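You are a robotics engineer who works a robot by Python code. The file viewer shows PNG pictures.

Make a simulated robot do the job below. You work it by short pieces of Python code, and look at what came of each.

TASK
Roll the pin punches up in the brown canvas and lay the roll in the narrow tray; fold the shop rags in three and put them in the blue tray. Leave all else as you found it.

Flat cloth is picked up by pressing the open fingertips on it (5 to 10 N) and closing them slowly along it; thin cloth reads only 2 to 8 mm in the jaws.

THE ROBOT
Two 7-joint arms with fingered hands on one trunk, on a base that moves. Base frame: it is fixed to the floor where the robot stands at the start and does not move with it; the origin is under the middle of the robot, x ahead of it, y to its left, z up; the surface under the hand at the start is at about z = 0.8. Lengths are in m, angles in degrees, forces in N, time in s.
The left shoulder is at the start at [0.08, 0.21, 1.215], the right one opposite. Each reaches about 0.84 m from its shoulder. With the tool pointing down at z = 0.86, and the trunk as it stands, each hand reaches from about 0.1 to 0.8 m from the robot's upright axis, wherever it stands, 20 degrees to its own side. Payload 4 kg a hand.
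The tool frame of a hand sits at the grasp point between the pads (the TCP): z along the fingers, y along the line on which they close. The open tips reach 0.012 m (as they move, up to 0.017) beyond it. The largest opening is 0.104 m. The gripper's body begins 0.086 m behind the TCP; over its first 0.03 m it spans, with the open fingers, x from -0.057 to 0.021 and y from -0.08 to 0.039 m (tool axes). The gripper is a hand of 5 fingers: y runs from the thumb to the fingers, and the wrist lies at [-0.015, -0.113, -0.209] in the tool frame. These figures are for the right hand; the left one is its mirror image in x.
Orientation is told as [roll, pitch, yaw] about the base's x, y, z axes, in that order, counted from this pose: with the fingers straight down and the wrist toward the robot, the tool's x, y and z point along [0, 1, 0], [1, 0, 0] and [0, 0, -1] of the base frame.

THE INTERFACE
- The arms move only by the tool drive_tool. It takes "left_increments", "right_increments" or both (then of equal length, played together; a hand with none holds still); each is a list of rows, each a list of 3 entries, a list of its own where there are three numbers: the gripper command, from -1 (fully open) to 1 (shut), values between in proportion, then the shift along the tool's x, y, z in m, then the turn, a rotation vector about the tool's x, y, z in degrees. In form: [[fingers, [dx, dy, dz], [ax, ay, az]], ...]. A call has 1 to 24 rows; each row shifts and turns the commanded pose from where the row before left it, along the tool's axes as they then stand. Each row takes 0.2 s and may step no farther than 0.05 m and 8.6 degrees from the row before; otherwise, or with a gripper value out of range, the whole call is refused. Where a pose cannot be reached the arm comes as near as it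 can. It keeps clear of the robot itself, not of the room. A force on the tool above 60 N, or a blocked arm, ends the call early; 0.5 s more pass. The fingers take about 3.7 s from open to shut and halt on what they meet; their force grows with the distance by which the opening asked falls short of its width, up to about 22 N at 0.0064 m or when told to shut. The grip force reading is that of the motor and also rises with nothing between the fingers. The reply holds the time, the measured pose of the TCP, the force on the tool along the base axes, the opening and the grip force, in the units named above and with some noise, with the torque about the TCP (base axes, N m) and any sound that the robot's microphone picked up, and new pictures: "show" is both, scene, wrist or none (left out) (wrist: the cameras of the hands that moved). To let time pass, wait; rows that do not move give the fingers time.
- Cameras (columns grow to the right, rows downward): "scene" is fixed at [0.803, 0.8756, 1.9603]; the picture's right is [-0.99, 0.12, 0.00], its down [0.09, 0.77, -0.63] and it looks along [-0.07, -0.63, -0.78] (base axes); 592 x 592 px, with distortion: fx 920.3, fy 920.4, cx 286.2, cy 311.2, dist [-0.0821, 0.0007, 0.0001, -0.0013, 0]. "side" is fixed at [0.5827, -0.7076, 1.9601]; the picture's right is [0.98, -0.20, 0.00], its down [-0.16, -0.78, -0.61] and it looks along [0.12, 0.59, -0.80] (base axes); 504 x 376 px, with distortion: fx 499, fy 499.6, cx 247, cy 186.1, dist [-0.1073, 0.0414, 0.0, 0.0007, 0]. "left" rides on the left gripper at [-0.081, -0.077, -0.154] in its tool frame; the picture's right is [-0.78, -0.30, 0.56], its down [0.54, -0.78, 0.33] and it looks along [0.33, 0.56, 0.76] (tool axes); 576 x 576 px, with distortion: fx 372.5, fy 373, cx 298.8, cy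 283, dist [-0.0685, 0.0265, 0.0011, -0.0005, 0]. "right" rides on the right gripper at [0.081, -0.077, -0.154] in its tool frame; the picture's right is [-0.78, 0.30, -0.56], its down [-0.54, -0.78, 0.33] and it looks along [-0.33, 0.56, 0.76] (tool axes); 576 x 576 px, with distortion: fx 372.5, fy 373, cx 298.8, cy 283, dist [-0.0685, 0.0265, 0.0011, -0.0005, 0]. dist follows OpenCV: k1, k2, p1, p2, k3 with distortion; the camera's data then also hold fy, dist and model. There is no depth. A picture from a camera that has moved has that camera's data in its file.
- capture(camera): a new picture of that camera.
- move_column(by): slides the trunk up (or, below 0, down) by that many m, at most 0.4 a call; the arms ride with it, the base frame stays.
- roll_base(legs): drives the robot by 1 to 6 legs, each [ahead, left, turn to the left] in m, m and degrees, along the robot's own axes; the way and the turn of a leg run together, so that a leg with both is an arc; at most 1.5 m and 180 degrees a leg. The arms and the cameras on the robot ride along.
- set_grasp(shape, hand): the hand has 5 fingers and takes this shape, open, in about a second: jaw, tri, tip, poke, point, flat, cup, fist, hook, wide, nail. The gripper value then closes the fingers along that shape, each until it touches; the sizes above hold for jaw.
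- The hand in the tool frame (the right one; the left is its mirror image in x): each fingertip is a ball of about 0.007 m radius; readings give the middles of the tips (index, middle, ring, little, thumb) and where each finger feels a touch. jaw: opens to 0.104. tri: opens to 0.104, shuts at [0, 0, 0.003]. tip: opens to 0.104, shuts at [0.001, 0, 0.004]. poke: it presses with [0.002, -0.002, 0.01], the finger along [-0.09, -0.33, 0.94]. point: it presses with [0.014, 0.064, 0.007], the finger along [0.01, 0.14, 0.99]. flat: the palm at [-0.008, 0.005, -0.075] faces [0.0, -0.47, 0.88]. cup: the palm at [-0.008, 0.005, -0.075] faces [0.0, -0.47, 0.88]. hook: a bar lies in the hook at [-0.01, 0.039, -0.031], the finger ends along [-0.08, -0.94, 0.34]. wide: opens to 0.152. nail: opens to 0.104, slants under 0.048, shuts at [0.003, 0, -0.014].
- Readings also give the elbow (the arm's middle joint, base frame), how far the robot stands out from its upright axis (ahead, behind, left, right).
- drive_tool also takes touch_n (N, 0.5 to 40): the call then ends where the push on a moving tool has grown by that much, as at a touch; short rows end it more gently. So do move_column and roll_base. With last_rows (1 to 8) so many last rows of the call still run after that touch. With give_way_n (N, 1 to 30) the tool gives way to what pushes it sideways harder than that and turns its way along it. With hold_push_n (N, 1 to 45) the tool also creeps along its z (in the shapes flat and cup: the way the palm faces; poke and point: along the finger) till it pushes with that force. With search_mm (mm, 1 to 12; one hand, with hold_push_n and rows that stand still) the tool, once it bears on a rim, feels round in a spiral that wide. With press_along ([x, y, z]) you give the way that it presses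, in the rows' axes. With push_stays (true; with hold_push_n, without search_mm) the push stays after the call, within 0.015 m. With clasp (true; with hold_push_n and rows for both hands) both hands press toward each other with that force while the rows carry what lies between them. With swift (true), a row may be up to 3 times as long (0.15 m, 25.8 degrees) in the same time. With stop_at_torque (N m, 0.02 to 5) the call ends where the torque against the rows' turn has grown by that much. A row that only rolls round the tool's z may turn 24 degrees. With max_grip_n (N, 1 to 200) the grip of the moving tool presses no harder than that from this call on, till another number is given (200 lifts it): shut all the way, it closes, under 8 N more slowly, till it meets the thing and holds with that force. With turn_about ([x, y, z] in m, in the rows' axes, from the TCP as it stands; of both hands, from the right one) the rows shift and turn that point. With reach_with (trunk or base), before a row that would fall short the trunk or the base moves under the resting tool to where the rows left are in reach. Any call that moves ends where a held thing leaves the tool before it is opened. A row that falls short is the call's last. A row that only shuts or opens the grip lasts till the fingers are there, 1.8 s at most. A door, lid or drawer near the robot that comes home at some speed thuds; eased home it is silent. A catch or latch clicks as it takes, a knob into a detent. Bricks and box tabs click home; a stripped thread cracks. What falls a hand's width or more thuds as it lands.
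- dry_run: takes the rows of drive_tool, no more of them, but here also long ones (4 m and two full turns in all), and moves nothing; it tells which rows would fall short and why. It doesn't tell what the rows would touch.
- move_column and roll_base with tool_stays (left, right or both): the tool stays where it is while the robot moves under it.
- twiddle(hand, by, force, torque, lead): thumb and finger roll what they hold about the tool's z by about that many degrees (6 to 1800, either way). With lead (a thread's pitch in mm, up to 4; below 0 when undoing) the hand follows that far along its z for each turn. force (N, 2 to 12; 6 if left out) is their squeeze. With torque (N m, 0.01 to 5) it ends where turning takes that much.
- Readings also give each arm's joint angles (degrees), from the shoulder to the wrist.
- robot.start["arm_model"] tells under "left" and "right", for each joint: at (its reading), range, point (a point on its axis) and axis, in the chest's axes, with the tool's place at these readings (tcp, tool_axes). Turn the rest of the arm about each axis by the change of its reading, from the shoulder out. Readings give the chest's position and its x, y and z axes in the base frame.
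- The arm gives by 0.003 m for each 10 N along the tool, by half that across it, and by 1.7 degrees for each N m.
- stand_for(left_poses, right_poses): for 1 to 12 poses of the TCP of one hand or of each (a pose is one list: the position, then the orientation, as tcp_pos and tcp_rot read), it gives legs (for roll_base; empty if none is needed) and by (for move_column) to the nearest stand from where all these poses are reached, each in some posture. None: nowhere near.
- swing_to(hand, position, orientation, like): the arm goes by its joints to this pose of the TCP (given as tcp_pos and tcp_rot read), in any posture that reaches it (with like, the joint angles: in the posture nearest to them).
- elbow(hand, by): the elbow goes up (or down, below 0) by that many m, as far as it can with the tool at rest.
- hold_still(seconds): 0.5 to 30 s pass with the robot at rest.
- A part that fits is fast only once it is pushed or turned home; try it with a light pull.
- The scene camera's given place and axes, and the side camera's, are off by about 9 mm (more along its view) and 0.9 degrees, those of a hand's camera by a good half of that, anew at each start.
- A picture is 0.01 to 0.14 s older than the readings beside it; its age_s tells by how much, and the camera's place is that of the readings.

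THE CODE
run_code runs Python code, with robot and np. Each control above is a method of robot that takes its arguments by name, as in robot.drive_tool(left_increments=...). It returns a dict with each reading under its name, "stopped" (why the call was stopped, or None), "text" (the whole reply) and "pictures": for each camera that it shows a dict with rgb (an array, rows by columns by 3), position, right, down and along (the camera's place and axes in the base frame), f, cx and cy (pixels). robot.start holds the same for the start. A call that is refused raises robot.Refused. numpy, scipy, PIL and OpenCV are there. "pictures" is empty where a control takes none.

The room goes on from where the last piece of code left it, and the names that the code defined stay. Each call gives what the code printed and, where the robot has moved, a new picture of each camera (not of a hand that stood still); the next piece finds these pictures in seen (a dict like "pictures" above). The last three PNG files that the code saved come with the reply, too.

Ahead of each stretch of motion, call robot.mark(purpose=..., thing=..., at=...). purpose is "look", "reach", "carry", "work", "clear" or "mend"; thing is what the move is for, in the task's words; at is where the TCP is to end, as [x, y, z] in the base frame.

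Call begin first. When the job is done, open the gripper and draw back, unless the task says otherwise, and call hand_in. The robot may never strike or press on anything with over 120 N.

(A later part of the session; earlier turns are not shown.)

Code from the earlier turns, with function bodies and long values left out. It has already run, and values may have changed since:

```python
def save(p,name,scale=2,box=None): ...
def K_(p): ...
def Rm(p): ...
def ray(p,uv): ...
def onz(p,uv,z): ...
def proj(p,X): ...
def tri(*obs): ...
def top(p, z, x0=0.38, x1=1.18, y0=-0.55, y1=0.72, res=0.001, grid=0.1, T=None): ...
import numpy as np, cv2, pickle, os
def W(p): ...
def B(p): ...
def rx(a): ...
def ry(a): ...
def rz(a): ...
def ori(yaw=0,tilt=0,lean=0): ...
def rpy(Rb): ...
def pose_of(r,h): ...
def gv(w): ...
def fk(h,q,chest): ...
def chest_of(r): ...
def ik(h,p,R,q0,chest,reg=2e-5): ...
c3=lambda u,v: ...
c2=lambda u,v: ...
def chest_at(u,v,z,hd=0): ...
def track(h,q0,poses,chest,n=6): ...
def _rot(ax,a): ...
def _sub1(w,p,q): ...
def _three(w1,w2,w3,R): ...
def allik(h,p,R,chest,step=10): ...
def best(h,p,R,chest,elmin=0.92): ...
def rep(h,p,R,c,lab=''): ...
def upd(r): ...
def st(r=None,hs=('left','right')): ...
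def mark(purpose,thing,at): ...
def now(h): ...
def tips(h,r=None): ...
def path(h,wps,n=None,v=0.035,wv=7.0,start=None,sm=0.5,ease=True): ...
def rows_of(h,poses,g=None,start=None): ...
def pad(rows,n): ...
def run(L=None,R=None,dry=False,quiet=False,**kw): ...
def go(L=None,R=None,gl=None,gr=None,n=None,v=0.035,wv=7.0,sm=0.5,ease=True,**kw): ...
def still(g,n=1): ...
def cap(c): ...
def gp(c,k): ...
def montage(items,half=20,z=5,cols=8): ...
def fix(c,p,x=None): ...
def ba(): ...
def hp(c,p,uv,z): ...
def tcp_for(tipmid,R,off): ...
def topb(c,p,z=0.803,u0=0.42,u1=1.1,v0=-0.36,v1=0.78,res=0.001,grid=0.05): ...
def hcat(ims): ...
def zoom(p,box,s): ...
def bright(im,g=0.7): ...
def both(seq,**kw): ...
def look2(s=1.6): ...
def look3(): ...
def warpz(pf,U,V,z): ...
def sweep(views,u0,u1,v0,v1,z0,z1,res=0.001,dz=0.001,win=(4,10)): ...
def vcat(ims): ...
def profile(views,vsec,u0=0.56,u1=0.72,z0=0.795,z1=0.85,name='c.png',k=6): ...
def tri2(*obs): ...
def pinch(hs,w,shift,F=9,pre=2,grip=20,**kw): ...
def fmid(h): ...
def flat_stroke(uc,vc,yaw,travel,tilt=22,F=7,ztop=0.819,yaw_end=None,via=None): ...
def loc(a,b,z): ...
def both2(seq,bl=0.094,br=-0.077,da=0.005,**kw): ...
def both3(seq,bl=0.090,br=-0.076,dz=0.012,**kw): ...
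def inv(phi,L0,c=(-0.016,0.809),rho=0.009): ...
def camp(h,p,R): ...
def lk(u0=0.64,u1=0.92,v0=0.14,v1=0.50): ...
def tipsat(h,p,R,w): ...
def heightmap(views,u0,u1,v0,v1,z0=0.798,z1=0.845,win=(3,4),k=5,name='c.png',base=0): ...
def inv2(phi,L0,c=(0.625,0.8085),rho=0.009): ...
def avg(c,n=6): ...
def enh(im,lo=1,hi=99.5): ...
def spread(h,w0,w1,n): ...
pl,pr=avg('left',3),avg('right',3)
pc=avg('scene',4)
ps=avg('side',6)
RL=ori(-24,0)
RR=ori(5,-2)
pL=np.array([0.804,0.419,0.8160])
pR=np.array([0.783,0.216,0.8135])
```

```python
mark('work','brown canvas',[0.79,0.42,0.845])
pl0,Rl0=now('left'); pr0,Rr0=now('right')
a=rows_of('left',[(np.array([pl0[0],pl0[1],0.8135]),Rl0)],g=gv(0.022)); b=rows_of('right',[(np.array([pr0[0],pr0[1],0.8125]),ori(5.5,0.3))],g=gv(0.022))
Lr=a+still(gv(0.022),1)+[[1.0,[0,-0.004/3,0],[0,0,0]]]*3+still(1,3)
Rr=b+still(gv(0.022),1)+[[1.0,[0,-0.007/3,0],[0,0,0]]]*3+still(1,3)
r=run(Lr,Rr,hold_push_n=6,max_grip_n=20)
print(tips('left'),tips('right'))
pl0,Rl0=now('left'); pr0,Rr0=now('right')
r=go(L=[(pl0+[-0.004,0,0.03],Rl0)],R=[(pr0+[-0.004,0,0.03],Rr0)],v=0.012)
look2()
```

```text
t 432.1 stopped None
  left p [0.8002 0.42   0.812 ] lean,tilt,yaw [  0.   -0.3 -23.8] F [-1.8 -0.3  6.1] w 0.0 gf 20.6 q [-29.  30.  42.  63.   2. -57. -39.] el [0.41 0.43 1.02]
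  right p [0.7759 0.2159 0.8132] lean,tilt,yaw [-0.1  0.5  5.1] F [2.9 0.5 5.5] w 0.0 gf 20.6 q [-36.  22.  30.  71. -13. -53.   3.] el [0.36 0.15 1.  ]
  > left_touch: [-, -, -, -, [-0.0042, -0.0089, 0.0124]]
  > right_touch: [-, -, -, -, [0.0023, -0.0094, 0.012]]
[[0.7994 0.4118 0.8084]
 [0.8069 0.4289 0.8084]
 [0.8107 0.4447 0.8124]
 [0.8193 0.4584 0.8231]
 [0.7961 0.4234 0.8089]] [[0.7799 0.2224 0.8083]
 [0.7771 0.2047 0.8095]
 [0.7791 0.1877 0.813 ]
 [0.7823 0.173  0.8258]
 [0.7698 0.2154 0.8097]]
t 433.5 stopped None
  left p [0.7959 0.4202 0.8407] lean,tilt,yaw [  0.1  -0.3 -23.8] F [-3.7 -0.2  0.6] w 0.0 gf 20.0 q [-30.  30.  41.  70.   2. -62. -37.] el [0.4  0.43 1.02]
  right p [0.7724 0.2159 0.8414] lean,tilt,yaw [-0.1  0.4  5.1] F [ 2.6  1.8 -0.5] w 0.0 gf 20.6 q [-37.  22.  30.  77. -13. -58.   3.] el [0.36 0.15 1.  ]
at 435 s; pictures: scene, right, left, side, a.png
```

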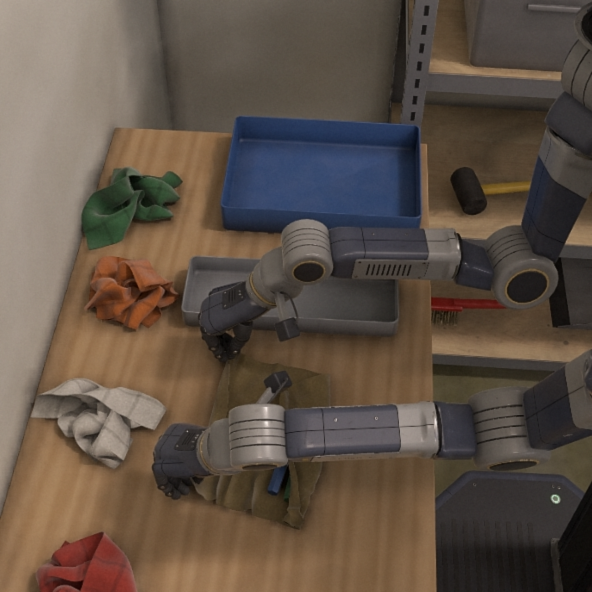

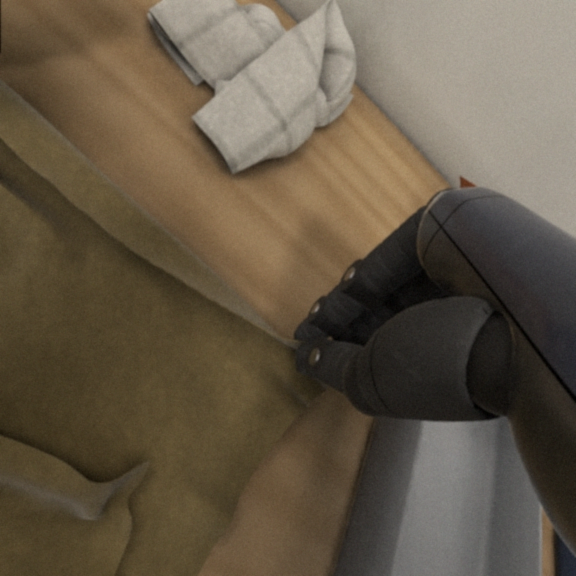

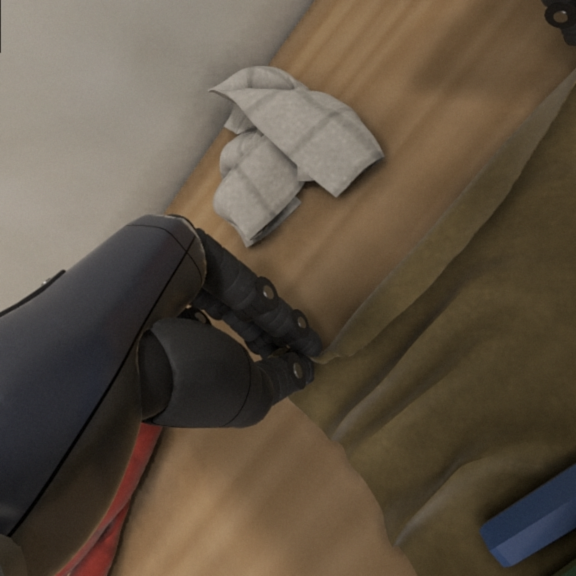

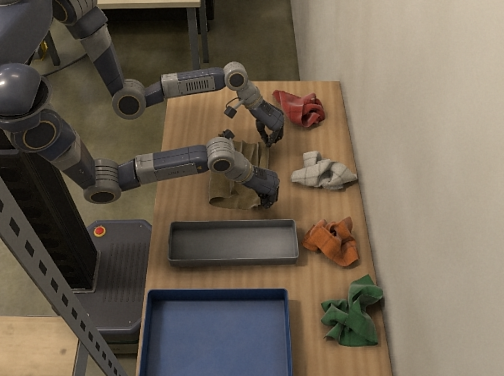

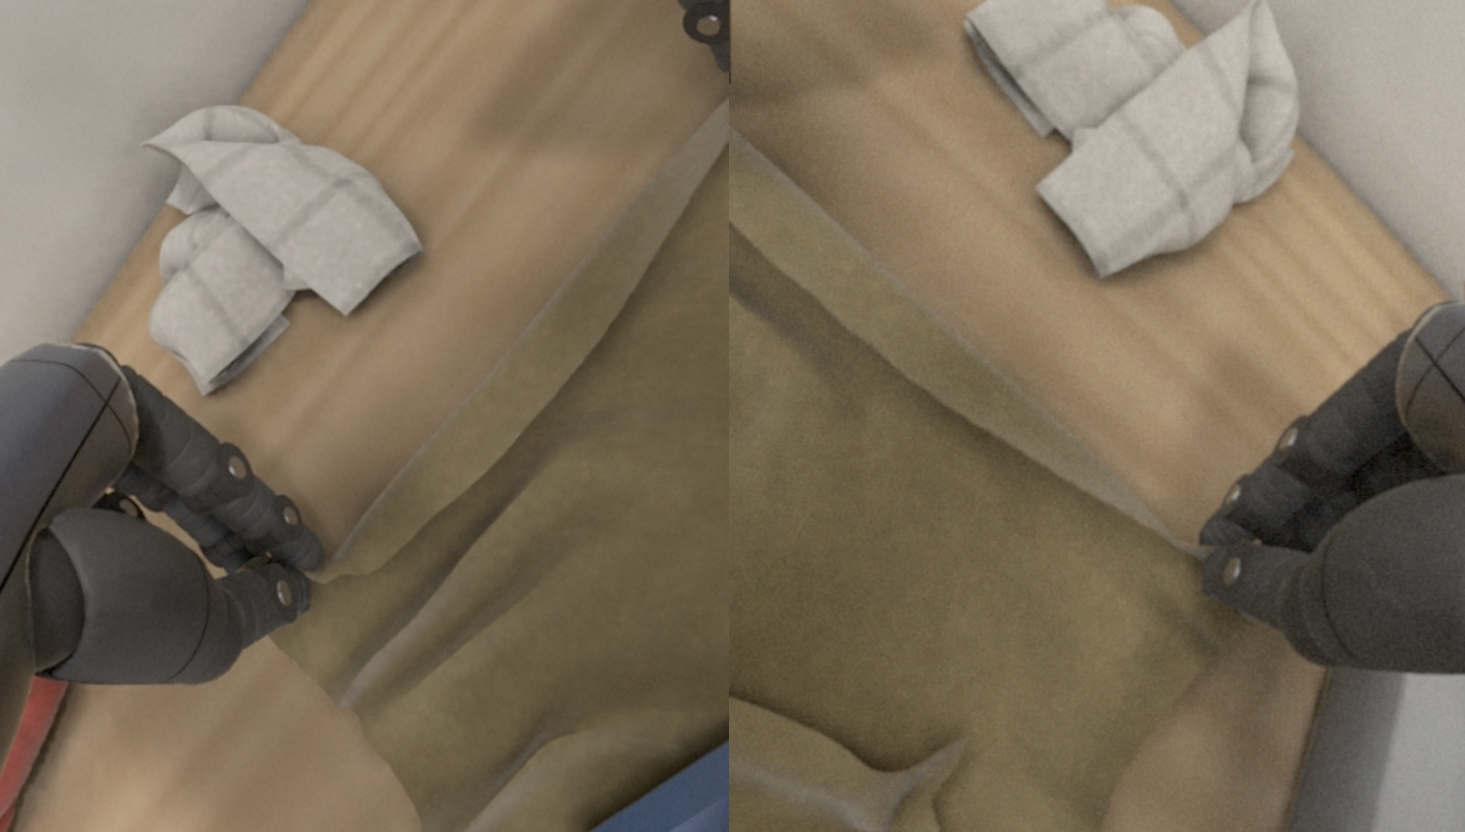

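```python
O=np.array([0.672,0.345]); ang=-10
dS=np.array([np.cos(np.radians(ang)),np.sin(np.radians(ang))]); dT=np.array([-dS[1],dS[0]])
def P(s,t,z): q=O+s*dS+t*dT; return np.array([q[0],q[1],z])
def arc(phi,L0,t,s0=0):
    s,z=inv(phi,L0,c=(s0,0.809)); return P(s,t,z+0.004)
RL=ori(-25,0); RR=ori(5,0)
tL,tR=0.096,-0.109
mark('work','brown canvas',arc(-10,0.134,tL))
r=go(L=[(arc(-55,0.128,tL),RL),(arc(-33,0.133,tL),RL),(arc(-10,0.134,tL),RL)],R=[(arc(-55,0.122,tR),RR),(arc(-33,0.122,tR),RR),(arc(-10,0.122,tR),RR)],v=0.018)
look2()
hcat([enh(zoom(avg('scene',3),(190,340,370,540),4.2)),enh(zoom(avg('side',5),(190,110,295,220),7.6))]).save('c.png')
```

```text
t 438.0 stopped None
  left p [0.7208 0.4343 0.9449] lean,tilt,yaw [  0.2  -0.  -25.1] F [-1.1  1.6 -0.4] w 0.0 gf 19.9 q [-35.  23.  42.  99.   4. -85. -33.] el [0.37 0.44 1.  ]
  right p [0.6826 0.2324 0.9325] lean,tilt,yaw [ 0.4 -0.   5. ] F [-0.2  0.6  0.9] w 0.0 gf 20.1 q [-45.  13.  26. 105. -14. -80.  11.] el [0.32 0.13 0.99]
at 438 s; pictures: scene, right, left, side, a.png, c.png
```

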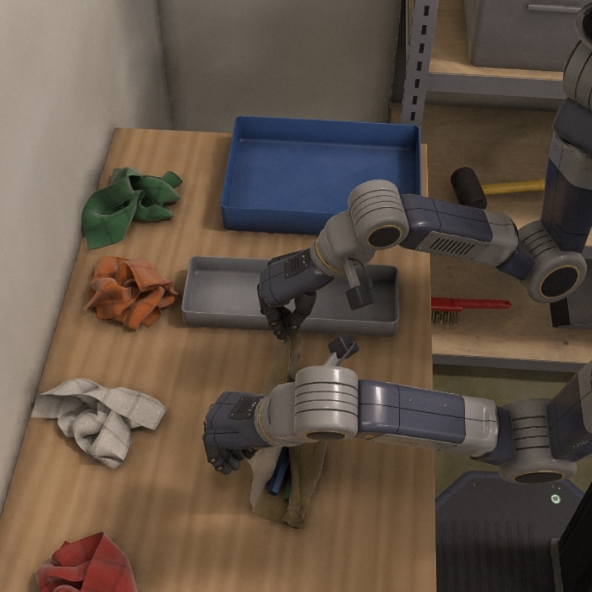

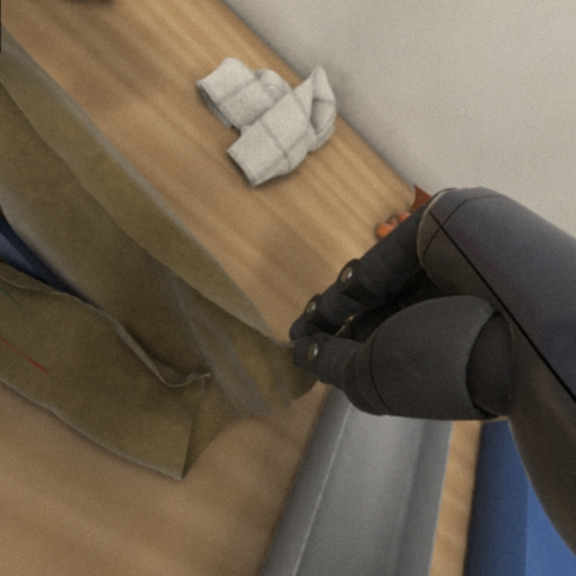

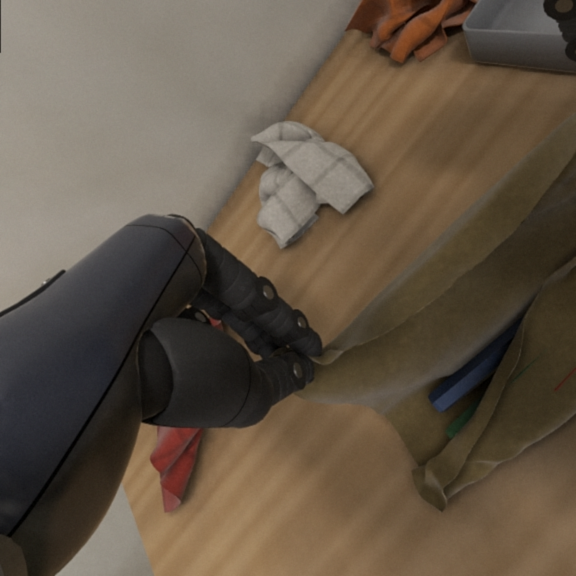

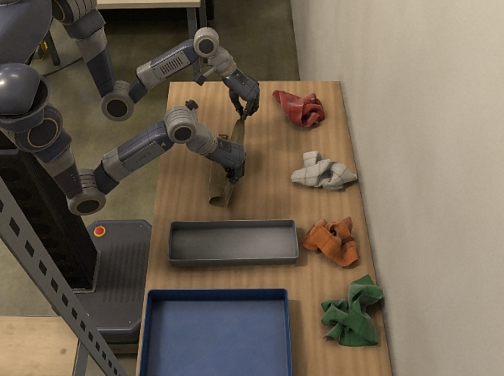

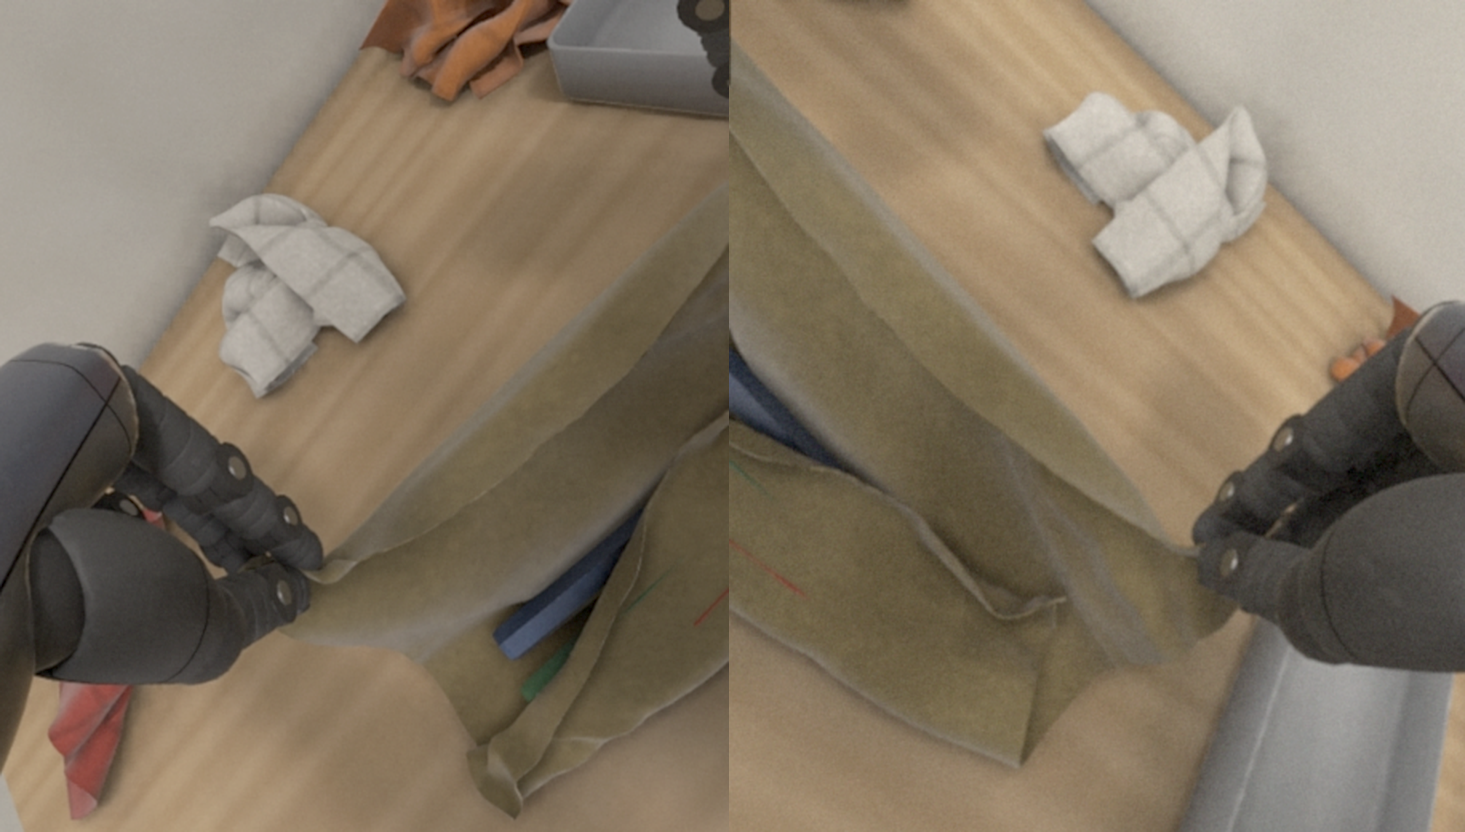

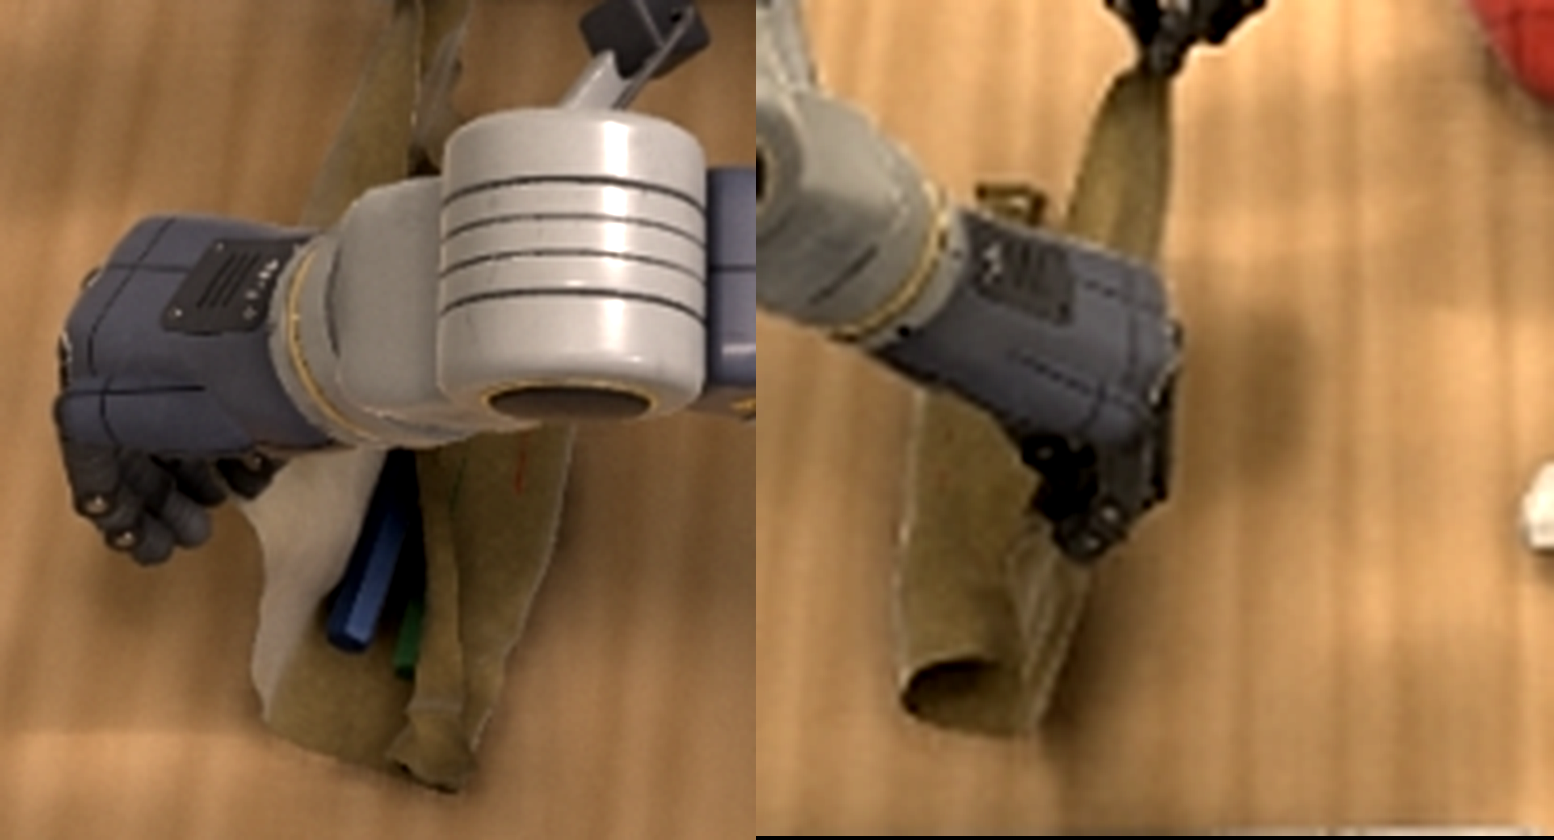

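```python
pl,pr,pc,ps=avg('left',3),avg('right',3),avg('scene',3),avg('side',4)
print('foot L',hp('scene',pc,(253.8,511),0.802),hp('left',pl,(380,412),0.802),tri2(('scene',pc,(250,497)),('left',pl,(378,411))))
hcat([enh(topb(c,p,0.81,0.59,0.75,0.18,0.50,0.00036,0.02)) for c,p in (('left',pl),('right',pr))]).save('a.png')
hcat([enh(topb(c,p,0.81,0.59,0.75,0.18,0.50,0.00036,0.02)) for c,p in (('scene',pc),('side',ps))]).save('b.png')
```

```text
foot L [0.7139 0.4513 0.802 ] [0.7216 0.4578 0.802 ] (array([0.715 , 0.4494, 0.8363]), [0.0037, 0.0037])
at 438 s; pictures: a.png, b.png
```

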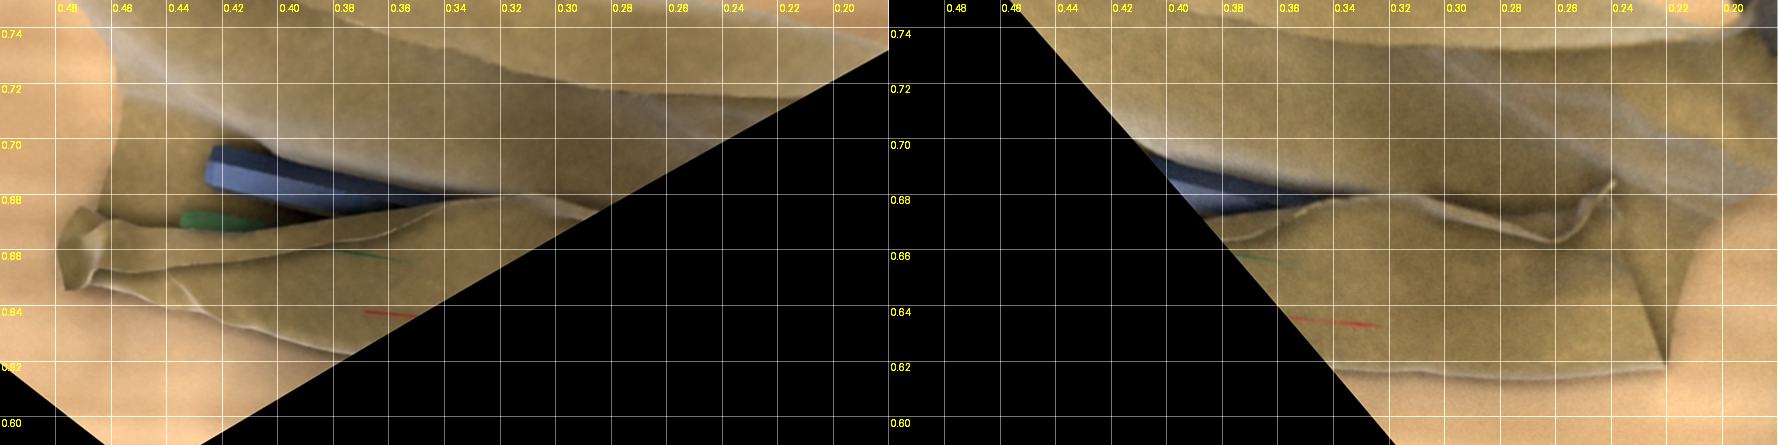

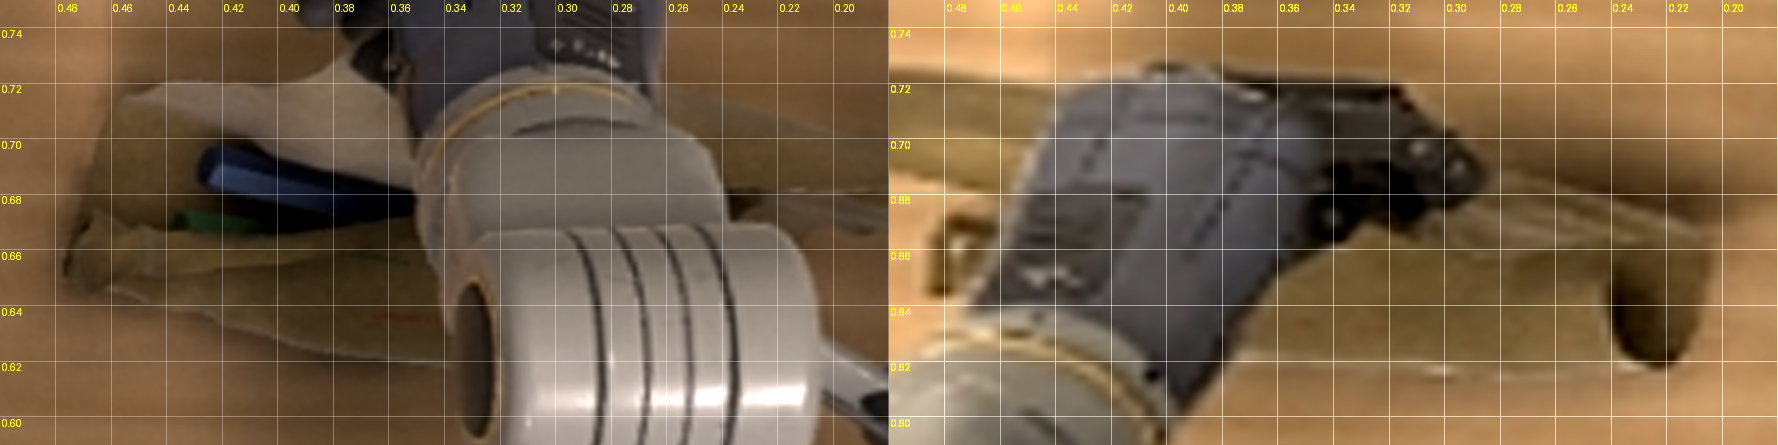

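```python
mark('work','brown canvas',arc(20,0.157,tL))
r=go(L=[(arc(3,0.152,tL),RL),(arc(20,0.157,tL),RL)],R=[(arc(3,0.126,tR),RR),(arc(20,0.128,tR),RR)],v=0.014)
look2()
hcat([enh(zoom(avg('scene',3),(190,340,370,540),4.2)),enh(zoom(avg('side',5),(190,110,295,220),7.6))]).save('c.png')
```

```text
t 439.8 stopped None
  left p [0.6453 0.4472 0.9606] lean,tilt,yaw [ -0.3   0.1 -25. ] F [-0.5 -1.4  0.6] w 0.0 gf 20.5 q [-39.  10.  43. 116.  11. -91. -27.] el [0.31 0.47 0.99]
  right p [0.6194 0.2424 0.9337] lean,tilt,yaw [-0.1 -0.1  5. ] F [3.2 0.6 1.7] w 0.0 gf 19.5 q [-52.   3.  21. 115. -16. -84.  22.] el [0.28 0.09 0.99]
at 440 s; pictures: scene, right, left, side, a.png, c.png
```

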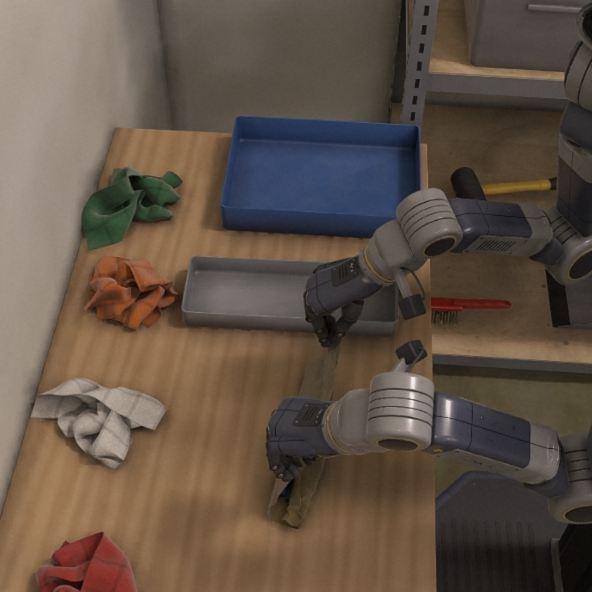

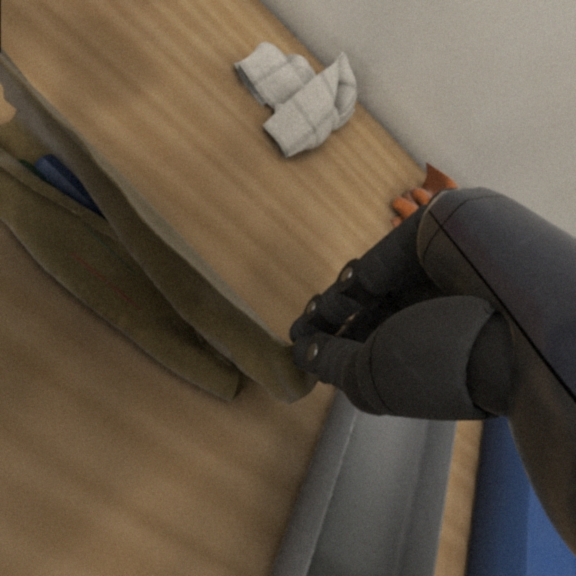

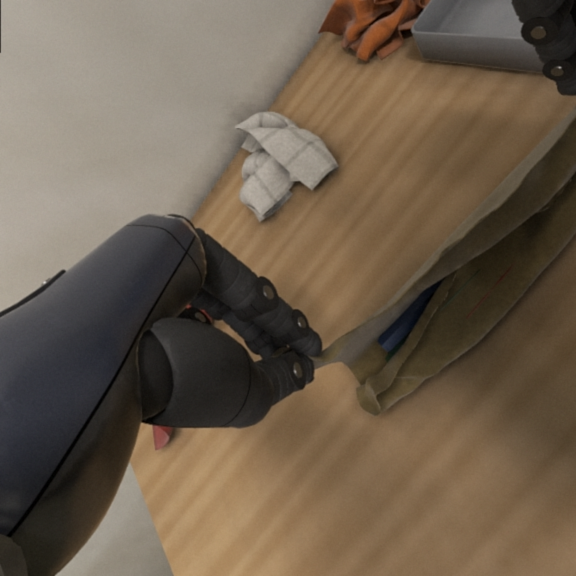

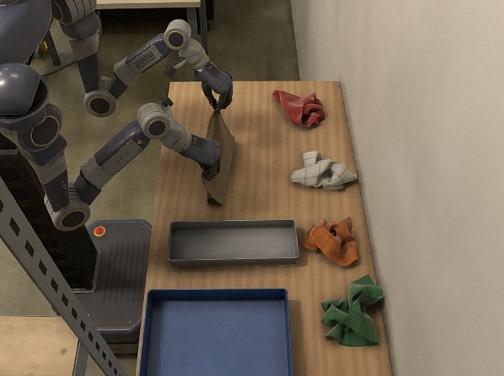

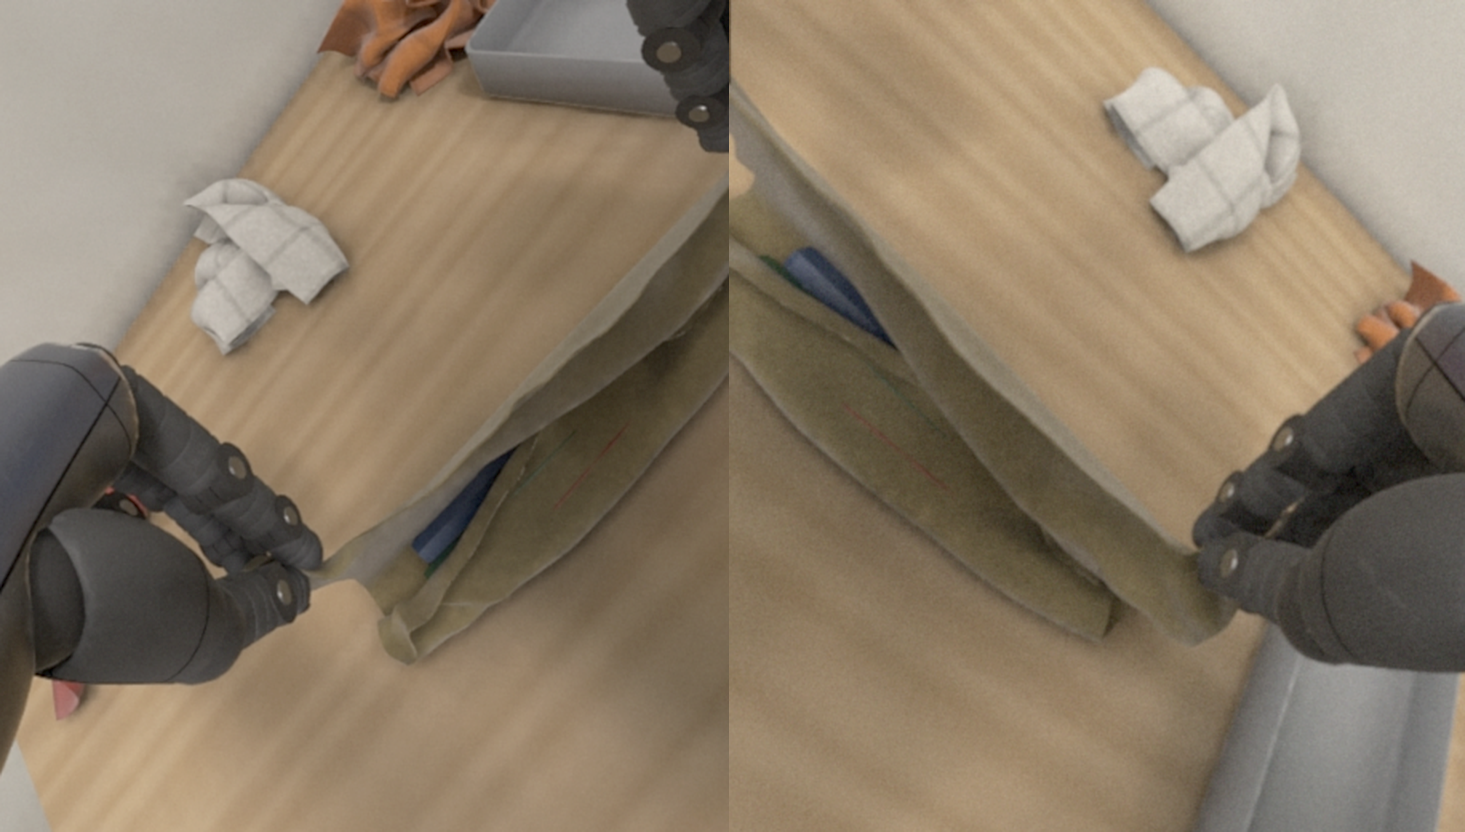

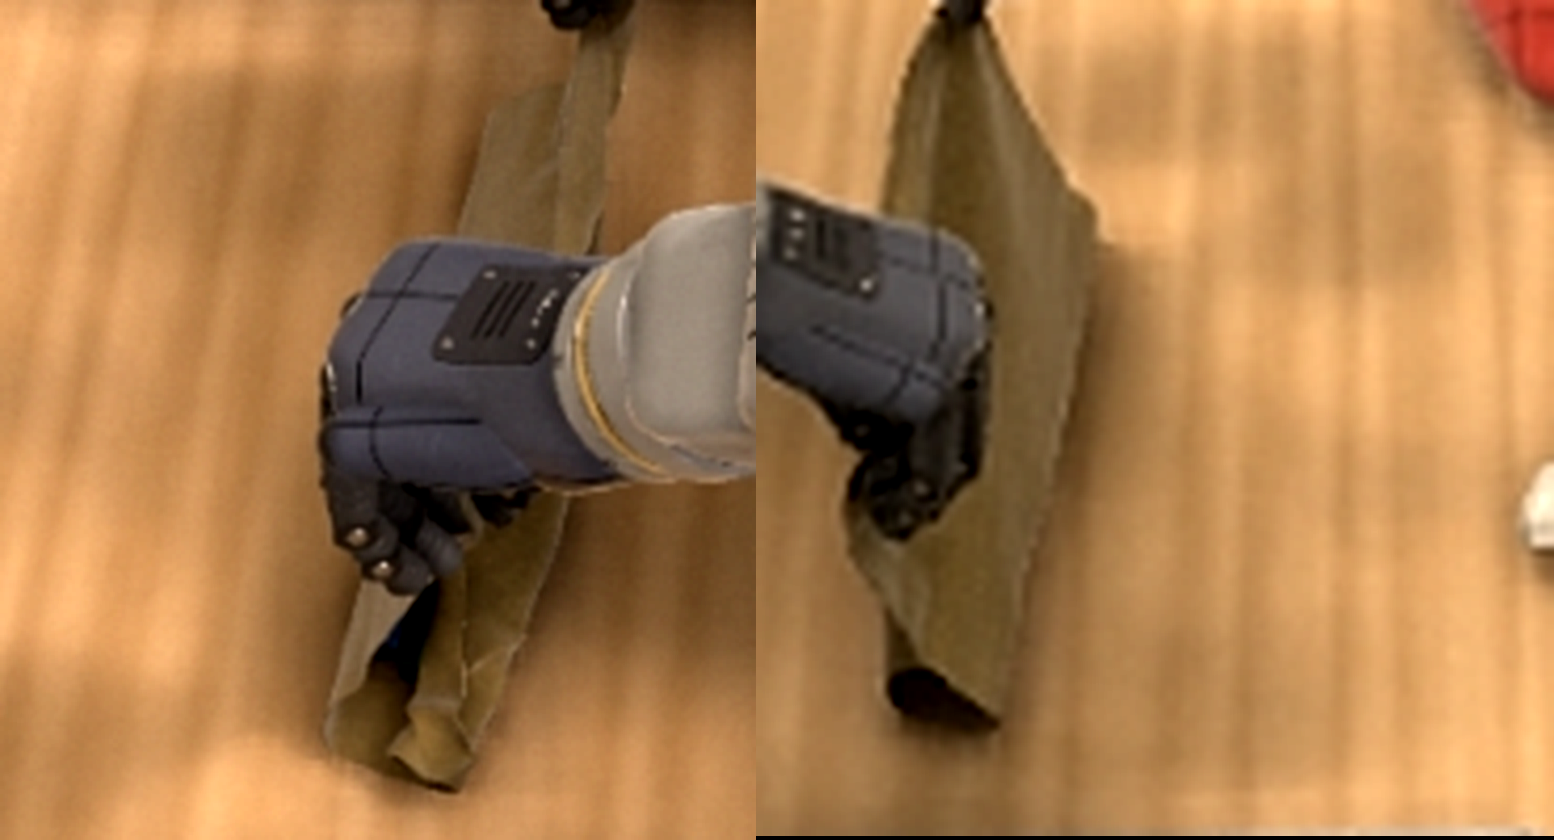

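```python
Lw=[(arc(f,0.155,tL,-0.001),RL) for f in (40,60,78)]+[(P(-0.136,tL,0.819),RL)]
Rw=[(arc(f,0.127,tR,-0.001),RR) for f in (40,60,78)]+[(P(-0.108,tR,0.819),RR)]
print([x[0].round(3) for x in Lw],[x[0].round(3) for x in Rw])
r=go(L=Lw,R=Rw,v=0.02,dry=True)
```

```text
[array([0.6  , 0.455, 0.933]), array([0.568, 0.461, 0.894]), array([0.552, 0.464, 0.851]), array([0.555, 0.463, 0.819])] [array([0.582, 0.25 , 0.911]), array([0.556, 0.255, 0.88 ]), array([0.543, 0.257, 0.846]), array([0.547, 0.256, 0.819])]
DRY: every row is in reach
left fingertips at the last pose, as now bent (base frame): [[0.629, 0.346, 0.814], [0.638, 0.361, 0.814], [0.645, 0.377, 0.819], [0.656, 0.389, 0.831], [0.627, 0.358, 0.816]]
right fingertips at the last pose, as now bent (base frame): [[0.593, 0.157, 0.813], [0.581, 0.141, 0.816], [0.582, 0.125, 0.819], [0.581, 0.11, 0.831], [0.584, 0.154, 0.817]]
at 440 s; pictures: scene, side
```

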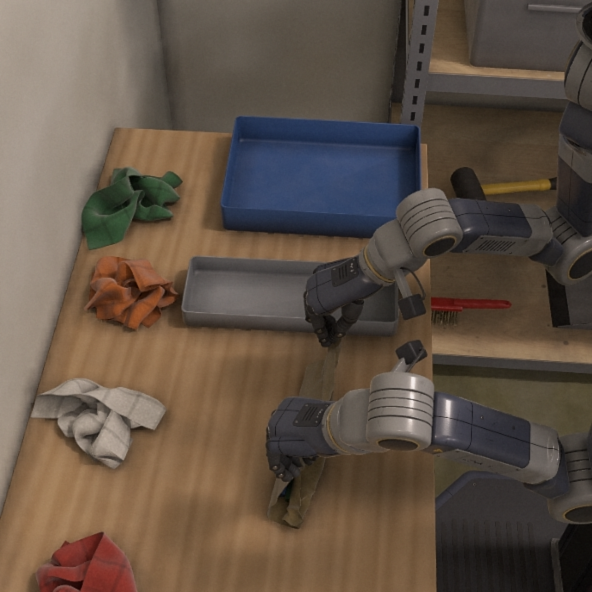

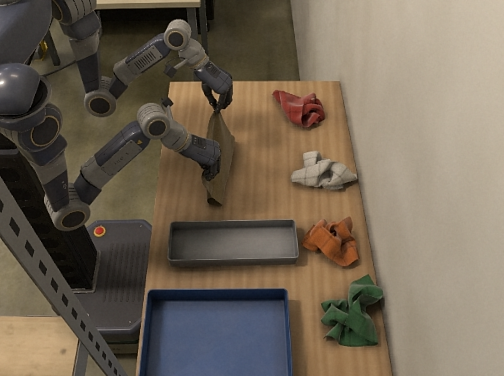

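```python
mark('work','brown canvas',Lw[-1][0])
r=go(L=Lw,R=Rw,v=0.02)
look2()
hcat([enh(zoom(avg('scene',3),(220,340,400,540),4.2)),enh(zoom(avg('side',5),(160,110,265,220),7.6))]).save('c.png')
```

```text
t 442.5 stopped None
  left p [0.554  0.4636 0.819 ] lean,tilt,yaw [  0.1  -0.2 -25.1] F [-1.3 -1.   3.1] w 0.0 gf 20.2 q [-41. -28.  29. 111.  21. -50. -14.] el [0.17 0.6  1.03]
  right p [0.547  0.2565 0.8188] lean,tilt,yaw [-0.  -0.2  5.1] F [1.2 1.  1.9] w 0.0 gf 20.1 q [-61. -15.  12. 106. -24. -66.  50.] el [0.24 0.   1.  ]
at 442 s; pictures: scene, right, left, side, a.png, c.png
```

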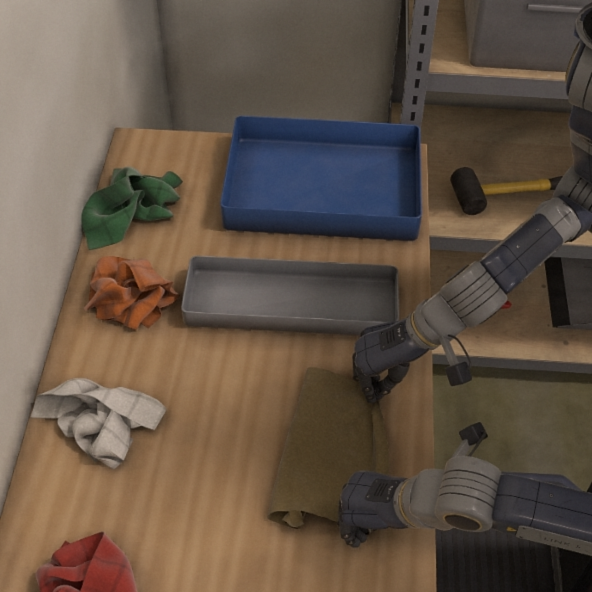

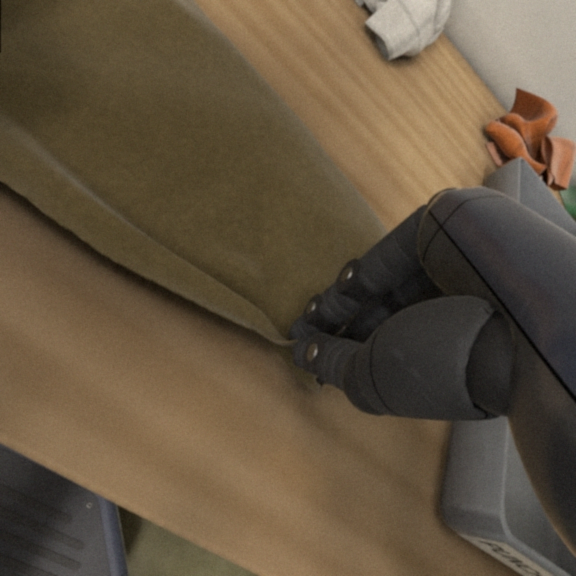

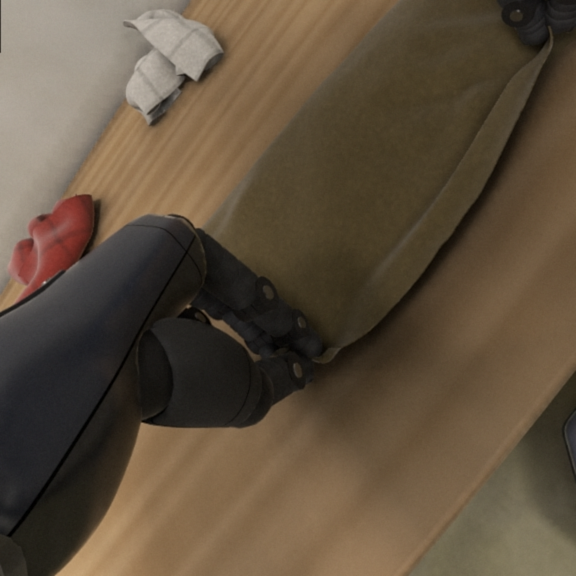

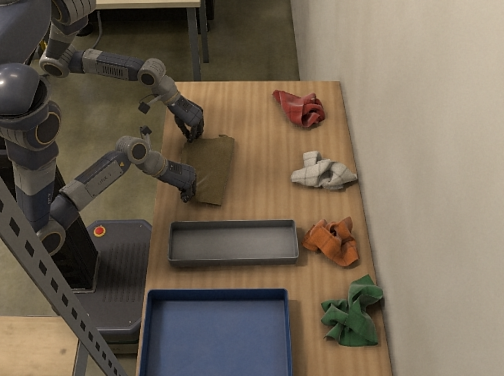

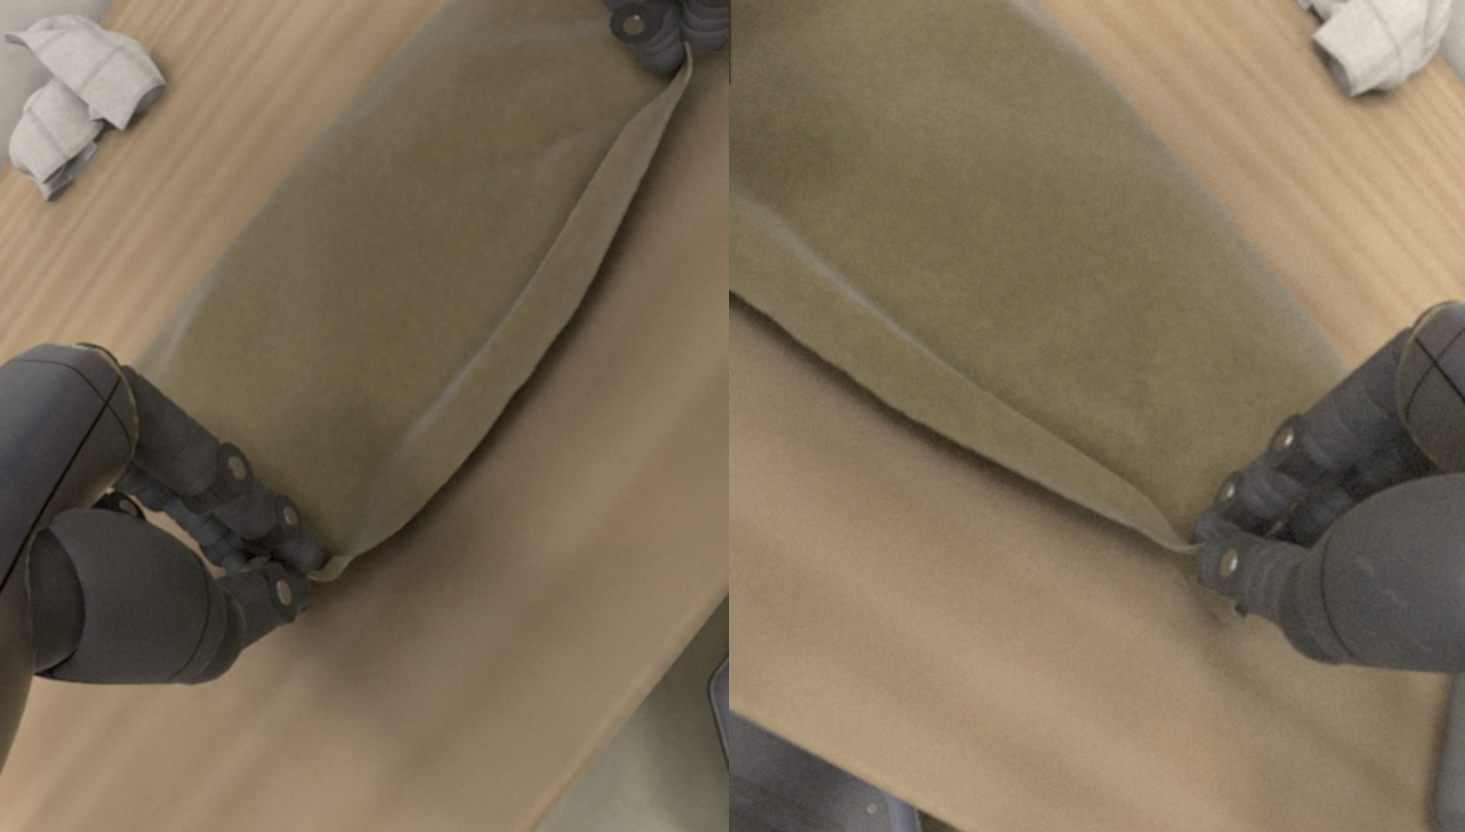

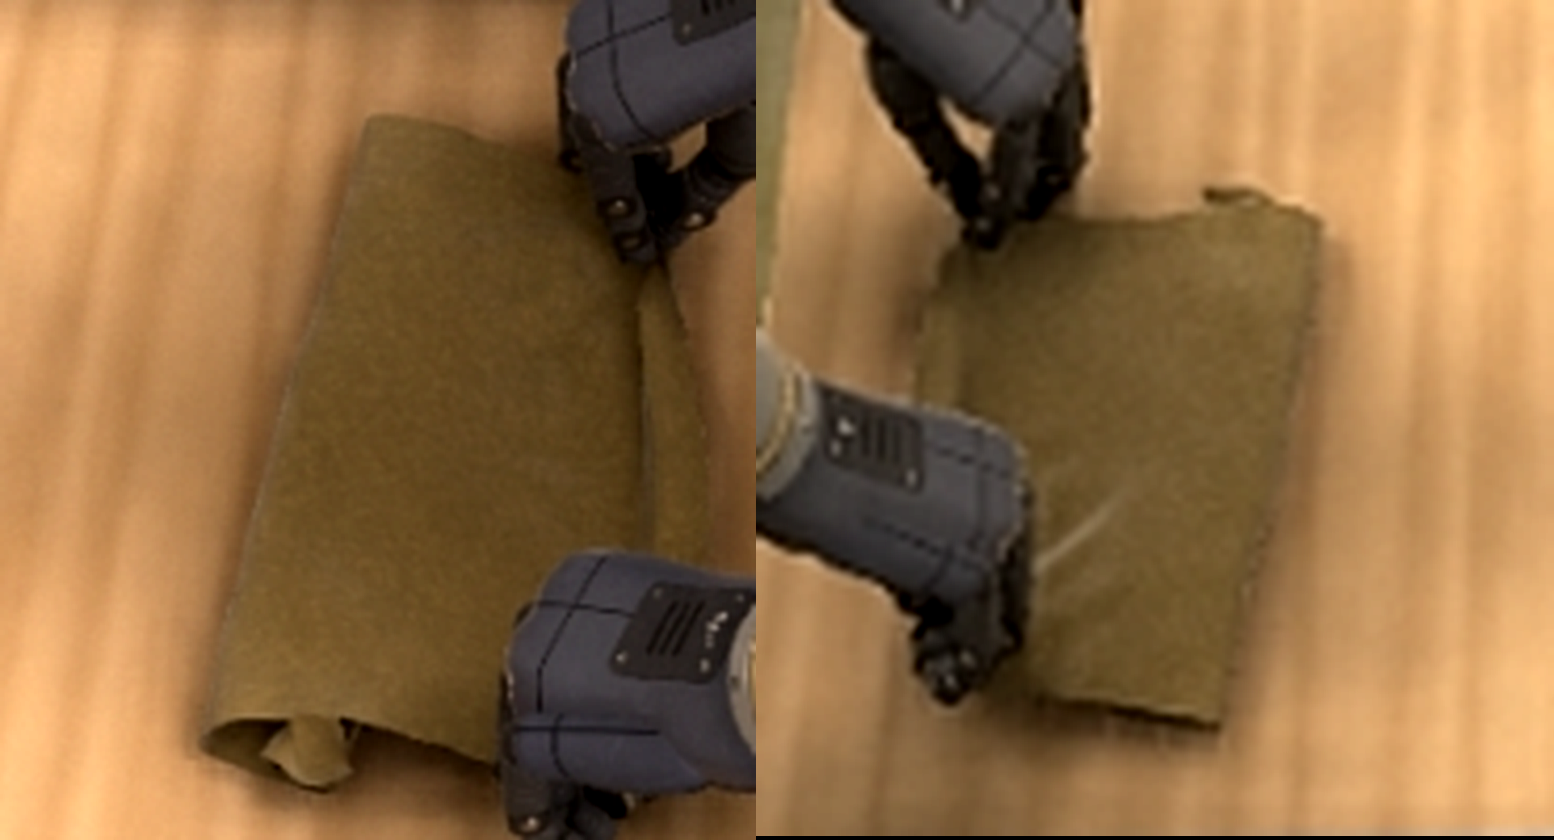

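```python
pl0,Rl0=now('left'); pr0,Rr0=now('right')
mark('clear','brown canvas',[0.56,0.42,0.90])
Lr=still(gv(0.024),1)+rows_of('left',path('left',[(pl0+[0,0,0.025],Rl0),([0.55,0.42,0.90],ori(-14,12))],n=6),g=gv(0.024))
Rr=still(gv(0.024),1)+rows_of('right',path('right',[(pr0+[0,0,0.025],Rr0),([0.62,0.16,0.92],ori(25,0))],n=6),g=gv(0.024))
r=run(Lr,Rr)
pl,pr,pc,ps=avg('left',2),avg('right',2),avg('scene',3),avg('side',4)
hcat([enh(topb(c,p,0.81,0.50,0.75,0.18,0.50,0.00036,0.02)) for c,p in (('left',pl),('right',pr))]).save('a.png')
hcat([enh(topb(c,p,0.81,0.50,0.75,0.18,0.50,0.00036,0.02)) for c,p in (('scene',pc),('side',ps))]).save('b.png')
```

```text
t 444.9 stopped None
  left p [0.5504 0.4201 0.9006] lean,tilt,yaw [ -0.2  12.2 -13.8] F [-0.1  1.9  0.7] w 0.0251 gf 0.0 q [-28. -33.   6. 126.  -7. -44.  14.] el [0.13 0.59 1.05]
  right p [0.619  0.16   0.9205] lean,tilt,yaw [-0.2  0.4 25.3] F [2.3 0.9 0. ] w 0.0262 gf 0.0 q [-49.  -4.  45. 117.  15. -79. -18.] el [0.26 0.07 0.99]
at 445 s; pictures: scene, right, left, side, a.png, b.png
```

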